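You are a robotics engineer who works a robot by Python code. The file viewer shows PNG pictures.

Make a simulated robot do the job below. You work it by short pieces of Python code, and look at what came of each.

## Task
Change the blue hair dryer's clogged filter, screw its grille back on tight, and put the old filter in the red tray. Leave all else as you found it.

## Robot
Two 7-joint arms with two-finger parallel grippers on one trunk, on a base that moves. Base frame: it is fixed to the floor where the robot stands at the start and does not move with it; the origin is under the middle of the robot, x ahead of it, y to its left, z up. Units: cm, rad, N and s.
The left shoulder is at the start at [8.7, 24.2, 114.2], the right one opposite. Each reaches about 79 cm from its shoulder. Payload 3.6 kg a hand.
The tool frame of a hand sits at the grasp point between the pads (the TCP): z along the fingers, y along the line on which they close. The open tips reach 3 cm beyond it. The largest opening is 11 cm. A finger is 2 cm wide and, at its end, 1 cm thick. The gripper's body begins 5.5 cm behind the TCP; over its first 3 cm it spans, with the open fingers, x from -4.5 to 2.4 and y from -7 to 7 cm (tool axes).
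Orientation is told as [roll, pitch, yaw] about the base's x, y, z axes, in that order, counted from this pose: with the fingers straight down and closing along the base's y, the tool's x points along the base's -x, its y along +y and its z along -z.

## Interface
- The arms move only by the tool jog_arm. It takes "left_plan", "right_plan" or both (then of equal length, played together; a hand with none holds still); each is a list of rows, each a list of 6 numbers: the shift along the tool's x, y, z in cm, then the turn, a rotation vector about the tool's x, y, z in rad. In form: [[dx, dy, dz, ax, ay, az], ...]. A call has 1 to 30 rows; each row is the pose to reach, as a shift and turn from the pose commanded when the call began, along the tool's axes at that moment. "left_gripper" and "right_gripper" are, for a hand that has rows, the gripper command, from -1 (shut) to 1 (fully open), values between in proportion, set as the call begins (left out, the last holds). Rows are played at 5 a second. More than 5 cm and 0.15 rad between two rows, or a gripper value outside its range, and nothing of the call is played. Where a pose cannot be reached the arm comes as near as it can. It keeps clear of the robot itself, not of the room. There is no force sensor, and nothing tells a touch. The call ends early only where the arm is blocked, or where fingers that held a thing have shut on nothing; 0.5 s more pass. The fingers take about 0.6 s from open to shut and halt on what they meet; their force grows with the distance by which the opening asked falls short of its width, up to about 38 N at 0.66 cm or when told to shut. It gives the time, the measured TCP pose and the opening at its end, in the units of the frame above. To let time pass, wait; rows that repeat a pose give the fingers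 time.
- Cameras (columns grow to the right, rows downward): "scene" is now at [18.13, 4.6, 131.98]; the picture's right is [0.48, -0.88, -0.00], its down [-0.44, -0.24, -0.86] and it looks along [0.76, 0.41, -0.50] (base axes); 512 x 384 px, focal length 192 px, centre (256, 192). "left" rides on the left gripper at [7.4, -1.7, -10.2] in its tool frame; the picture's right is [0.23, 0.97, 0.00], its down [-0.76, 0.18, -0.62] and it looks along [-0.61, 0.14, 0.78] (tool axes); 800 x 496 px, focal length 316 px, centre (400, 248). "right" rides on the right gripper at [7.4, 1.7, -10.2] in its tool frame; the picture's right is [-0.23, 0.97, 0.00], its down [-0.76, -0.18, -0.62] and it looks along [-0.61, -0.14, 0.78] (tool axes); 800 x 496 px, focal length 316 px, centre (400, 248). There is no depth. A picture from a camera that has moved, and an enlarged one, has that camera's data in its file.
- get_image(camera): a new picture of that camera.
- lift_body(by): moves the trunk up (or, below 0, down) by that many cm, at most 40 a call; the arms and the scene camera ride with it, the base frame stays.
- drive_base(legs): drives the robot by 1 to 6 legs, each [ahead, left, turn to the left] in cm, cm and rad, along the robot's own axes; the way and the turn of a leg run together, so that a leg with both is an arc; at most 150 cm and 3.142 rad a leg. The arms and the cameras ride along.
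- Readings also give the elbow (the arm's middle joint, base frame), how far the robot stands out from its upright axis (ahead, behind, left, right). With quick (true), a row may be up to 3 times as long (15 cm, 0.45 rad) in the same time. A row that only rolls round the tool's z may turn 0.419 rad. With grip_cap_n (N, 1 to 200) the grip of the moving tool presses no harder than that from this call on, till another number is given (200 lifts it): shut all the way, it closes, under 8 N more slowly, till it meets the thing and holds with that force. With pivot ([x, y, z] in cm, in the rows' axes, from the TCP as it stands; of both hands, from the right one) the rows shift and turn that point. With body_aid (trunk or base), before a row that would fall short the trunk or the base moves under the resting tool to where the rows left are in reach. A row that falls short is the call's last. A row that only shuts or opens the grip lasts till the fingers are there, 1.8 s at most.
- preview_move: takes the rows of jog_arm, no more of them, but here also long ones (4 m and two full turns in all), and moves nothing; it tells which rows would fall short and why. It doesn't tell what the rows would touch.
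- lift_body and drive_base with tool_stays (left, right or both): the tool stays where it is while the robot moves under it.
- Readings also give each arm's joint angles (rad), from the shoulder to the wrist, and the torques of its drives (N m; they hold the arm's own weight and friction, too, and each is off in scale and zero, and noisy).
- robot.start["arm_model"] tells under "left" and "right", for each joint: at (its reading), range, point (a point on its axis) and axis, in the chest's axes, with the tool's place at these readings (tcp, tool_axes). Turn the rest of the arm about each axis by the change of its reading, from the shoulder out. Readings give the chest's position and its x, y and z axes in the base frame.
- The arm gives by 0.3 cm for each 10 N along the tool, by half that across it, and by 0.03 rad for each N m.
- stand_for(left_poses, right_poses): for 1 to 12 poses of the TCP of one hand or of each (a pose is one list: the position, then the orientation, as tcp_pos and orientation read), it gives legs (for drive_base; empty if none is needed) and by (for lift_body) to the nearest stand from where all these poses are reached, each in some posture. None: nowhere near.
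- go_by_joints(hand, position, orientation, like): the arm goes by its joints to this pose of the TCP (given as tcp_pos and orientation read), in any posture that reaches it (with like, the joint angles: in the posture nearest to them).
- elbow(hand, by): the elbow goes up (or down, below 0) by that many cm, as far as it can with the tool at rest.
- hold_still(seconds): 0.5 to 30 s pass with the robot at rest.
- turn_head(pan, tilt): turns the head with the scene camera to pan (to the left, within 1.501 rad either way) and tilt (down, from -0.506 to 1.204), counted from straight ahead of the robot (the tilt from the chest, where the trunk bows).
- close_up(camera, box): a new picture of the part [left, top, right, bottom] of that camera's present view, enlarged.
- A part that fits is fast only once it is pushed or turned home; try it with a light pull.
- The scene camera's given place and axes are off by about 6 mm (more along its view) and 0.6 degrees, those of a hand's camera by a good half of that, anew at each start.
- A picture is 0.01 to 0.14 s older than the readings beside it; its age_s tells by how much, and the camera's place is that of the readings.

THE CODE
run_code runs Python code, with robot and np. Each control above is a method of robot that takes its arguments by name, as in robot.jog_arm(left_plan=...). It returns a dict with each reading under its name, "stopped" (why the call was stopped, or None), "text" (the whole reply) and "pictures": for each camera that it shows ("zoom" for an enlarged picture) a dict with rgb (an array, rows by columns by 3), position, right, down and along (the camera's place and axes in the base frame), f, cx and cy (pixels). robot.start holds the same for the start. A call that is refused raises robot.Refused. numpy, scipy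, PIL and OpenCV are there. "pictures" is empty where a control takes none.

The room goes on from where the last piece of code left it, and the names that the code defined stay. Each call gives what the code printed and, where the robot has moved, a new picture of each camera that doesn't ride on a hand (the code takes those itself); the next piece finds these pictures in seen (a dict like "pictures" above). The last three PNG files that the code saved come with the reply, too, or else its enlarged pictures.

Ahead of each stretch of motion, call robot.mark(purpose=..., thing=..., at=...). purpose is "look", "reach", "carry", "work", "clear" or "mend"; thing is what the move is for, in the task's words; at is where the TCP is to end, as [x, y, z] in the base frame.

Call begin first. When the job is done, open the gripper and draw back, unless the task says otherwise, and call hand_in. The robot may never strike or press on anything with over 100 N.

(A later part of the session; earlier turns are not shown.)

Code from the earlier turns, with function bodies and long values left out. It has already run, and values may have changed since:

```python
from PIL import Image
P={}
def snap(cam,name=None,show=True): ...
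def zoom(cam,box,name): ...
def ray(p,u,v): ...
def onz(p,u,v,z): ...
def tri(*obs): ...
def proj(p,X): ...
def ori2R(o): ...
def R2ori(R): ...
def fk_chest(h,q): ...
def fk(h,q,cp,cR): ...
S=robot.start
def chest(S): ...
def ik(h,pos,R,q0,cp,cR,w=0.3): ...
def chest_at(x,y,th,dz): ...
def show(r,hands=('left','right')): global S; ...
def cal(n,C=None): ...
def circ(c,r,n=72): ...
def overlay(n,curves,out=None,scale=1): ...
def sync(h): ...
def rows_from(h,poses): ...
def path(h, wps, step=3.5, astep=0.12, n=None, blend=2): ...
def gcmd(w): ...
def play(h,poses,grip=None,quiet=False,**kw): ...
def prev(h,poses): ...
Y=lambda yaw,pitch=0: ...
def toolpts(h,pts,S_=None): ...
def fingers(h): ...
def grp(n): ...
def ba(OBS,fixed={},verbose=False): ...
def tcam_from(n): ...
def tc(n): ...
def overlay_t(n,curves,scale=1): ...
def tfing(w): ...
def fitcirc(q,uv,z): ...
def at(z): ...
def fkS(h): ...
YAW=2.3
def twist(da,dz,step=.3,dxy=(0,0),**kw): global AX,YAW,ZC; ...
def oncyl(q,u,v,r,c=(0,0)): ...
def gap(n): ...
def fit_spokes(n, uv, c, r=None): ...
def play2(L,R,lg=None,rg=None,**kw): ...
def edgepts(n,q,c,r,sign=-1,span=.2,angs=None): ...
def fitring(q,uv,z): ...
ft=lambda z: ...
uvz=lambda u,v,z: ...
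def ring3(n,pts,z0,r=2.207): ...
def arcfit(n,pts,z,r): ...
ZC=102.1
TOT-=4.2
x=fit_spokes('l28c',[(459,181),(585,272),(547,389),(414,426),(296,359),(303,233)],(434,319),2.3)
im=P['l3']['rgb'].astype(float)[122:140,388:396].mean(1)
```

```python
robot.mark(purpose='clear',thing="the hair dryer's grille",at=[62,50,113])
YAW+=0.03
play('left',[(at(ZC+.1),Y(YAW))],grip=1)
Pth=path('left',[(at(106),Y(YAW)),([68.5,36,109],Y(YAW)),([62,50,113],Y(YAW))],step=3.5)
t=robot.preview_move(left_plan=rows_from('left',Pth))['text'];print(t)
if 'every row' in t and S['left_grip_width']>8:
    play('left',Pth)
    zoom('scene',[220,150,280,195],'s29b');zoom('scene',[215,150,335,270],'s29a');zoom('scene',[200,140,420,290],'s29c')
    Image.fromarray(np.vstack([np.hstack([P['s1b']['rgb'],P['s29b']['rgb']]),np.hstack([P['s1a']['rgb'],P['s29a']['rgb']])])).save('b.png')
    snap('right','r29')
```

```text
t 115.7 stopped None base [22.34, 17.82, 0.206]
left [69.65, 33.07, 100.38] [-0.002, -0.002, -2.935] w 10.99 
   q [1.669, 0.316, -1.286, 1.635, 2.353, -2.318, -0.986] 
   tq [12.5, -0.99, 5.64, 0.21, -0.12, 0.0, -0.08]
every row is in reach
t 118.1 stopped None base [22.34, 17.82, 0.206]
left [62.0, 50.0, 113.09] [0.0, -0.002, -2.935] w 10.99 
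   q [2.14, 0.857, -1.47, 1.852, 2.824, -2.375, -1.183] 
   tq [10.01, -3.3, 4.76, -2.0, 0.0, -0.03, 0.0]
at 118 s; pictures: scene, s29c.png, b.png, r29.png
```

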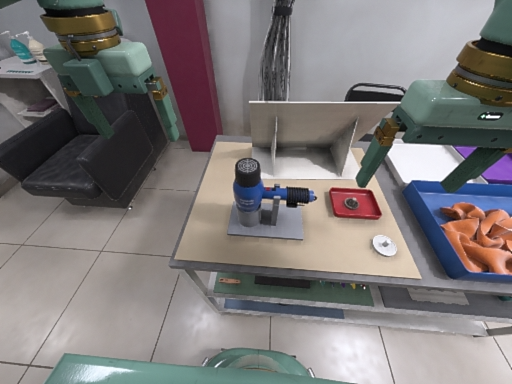

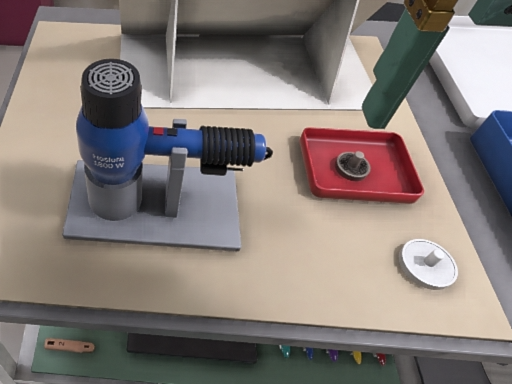

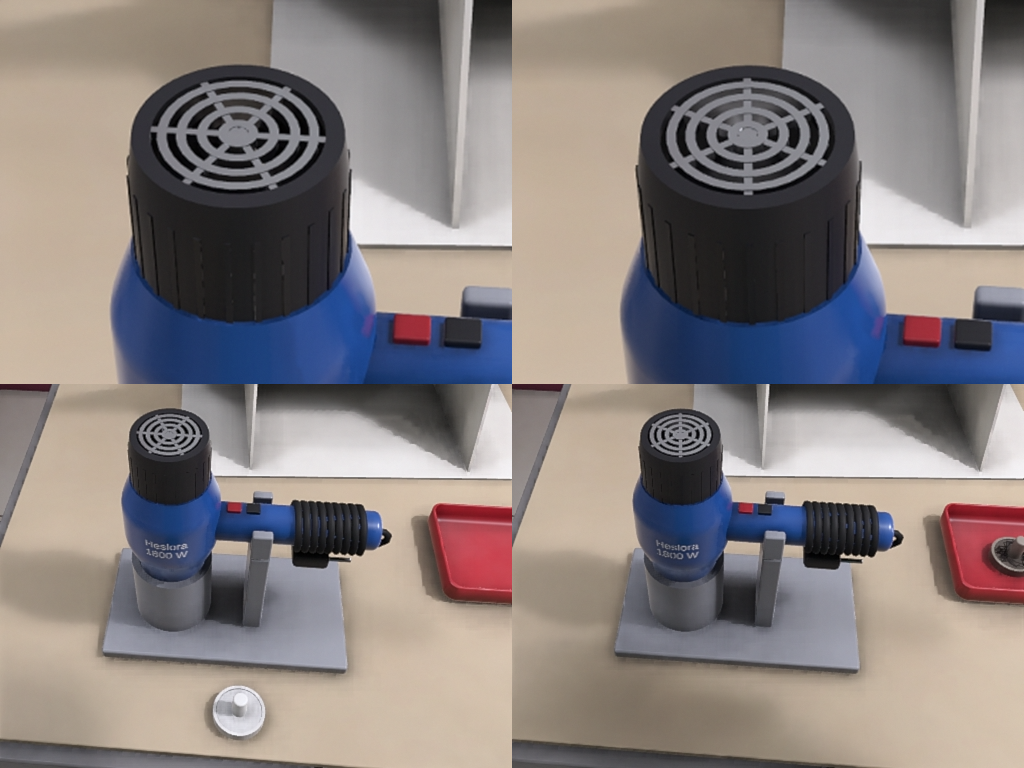

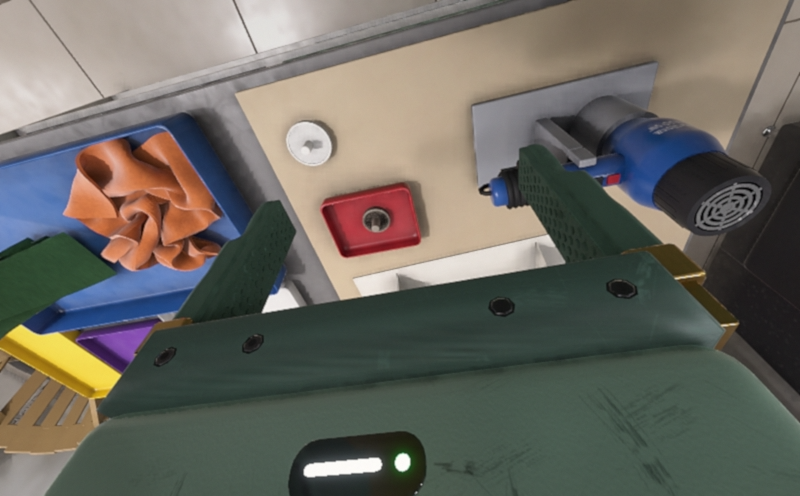

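```python
def edge(n,x0,x1,y0,y1,ch):
    im=P[n]['rgb'].astype(float)[y0:y1,x0:x1].mean(1)@np.array(ch);d=np.abs(np.diff(im));d=np.clip(d-.3*d.max(),0,None)
    return round(y0+1+(d*np.arange(len(d))).sum()/d.sum(),2)
for n,dx in (('s1b',0),('s29b',-2)):
    print(n,'top far',edge(n,228+dx,250+dx,55,73,[1,1,1]),'top near',edge(n,225+dx,250+dx,201,215,[1,1,1]),'bottom',edge(n,236+dx,252+dx,314,330,[-1,0,1]),'button',edge(n,404+dx,420+dx,337,353,[1,0,-1]))
```

```text
s1b top far 65.1 top near 207.67 bottom 321.89 button 343.64
s29b top far 65.53 top near 209.07 bottom 323.85 button 345.53
at 118 s; pictures: none, as the robot has not moved
```

Request:
hand_in()

```text
Handed in.
```

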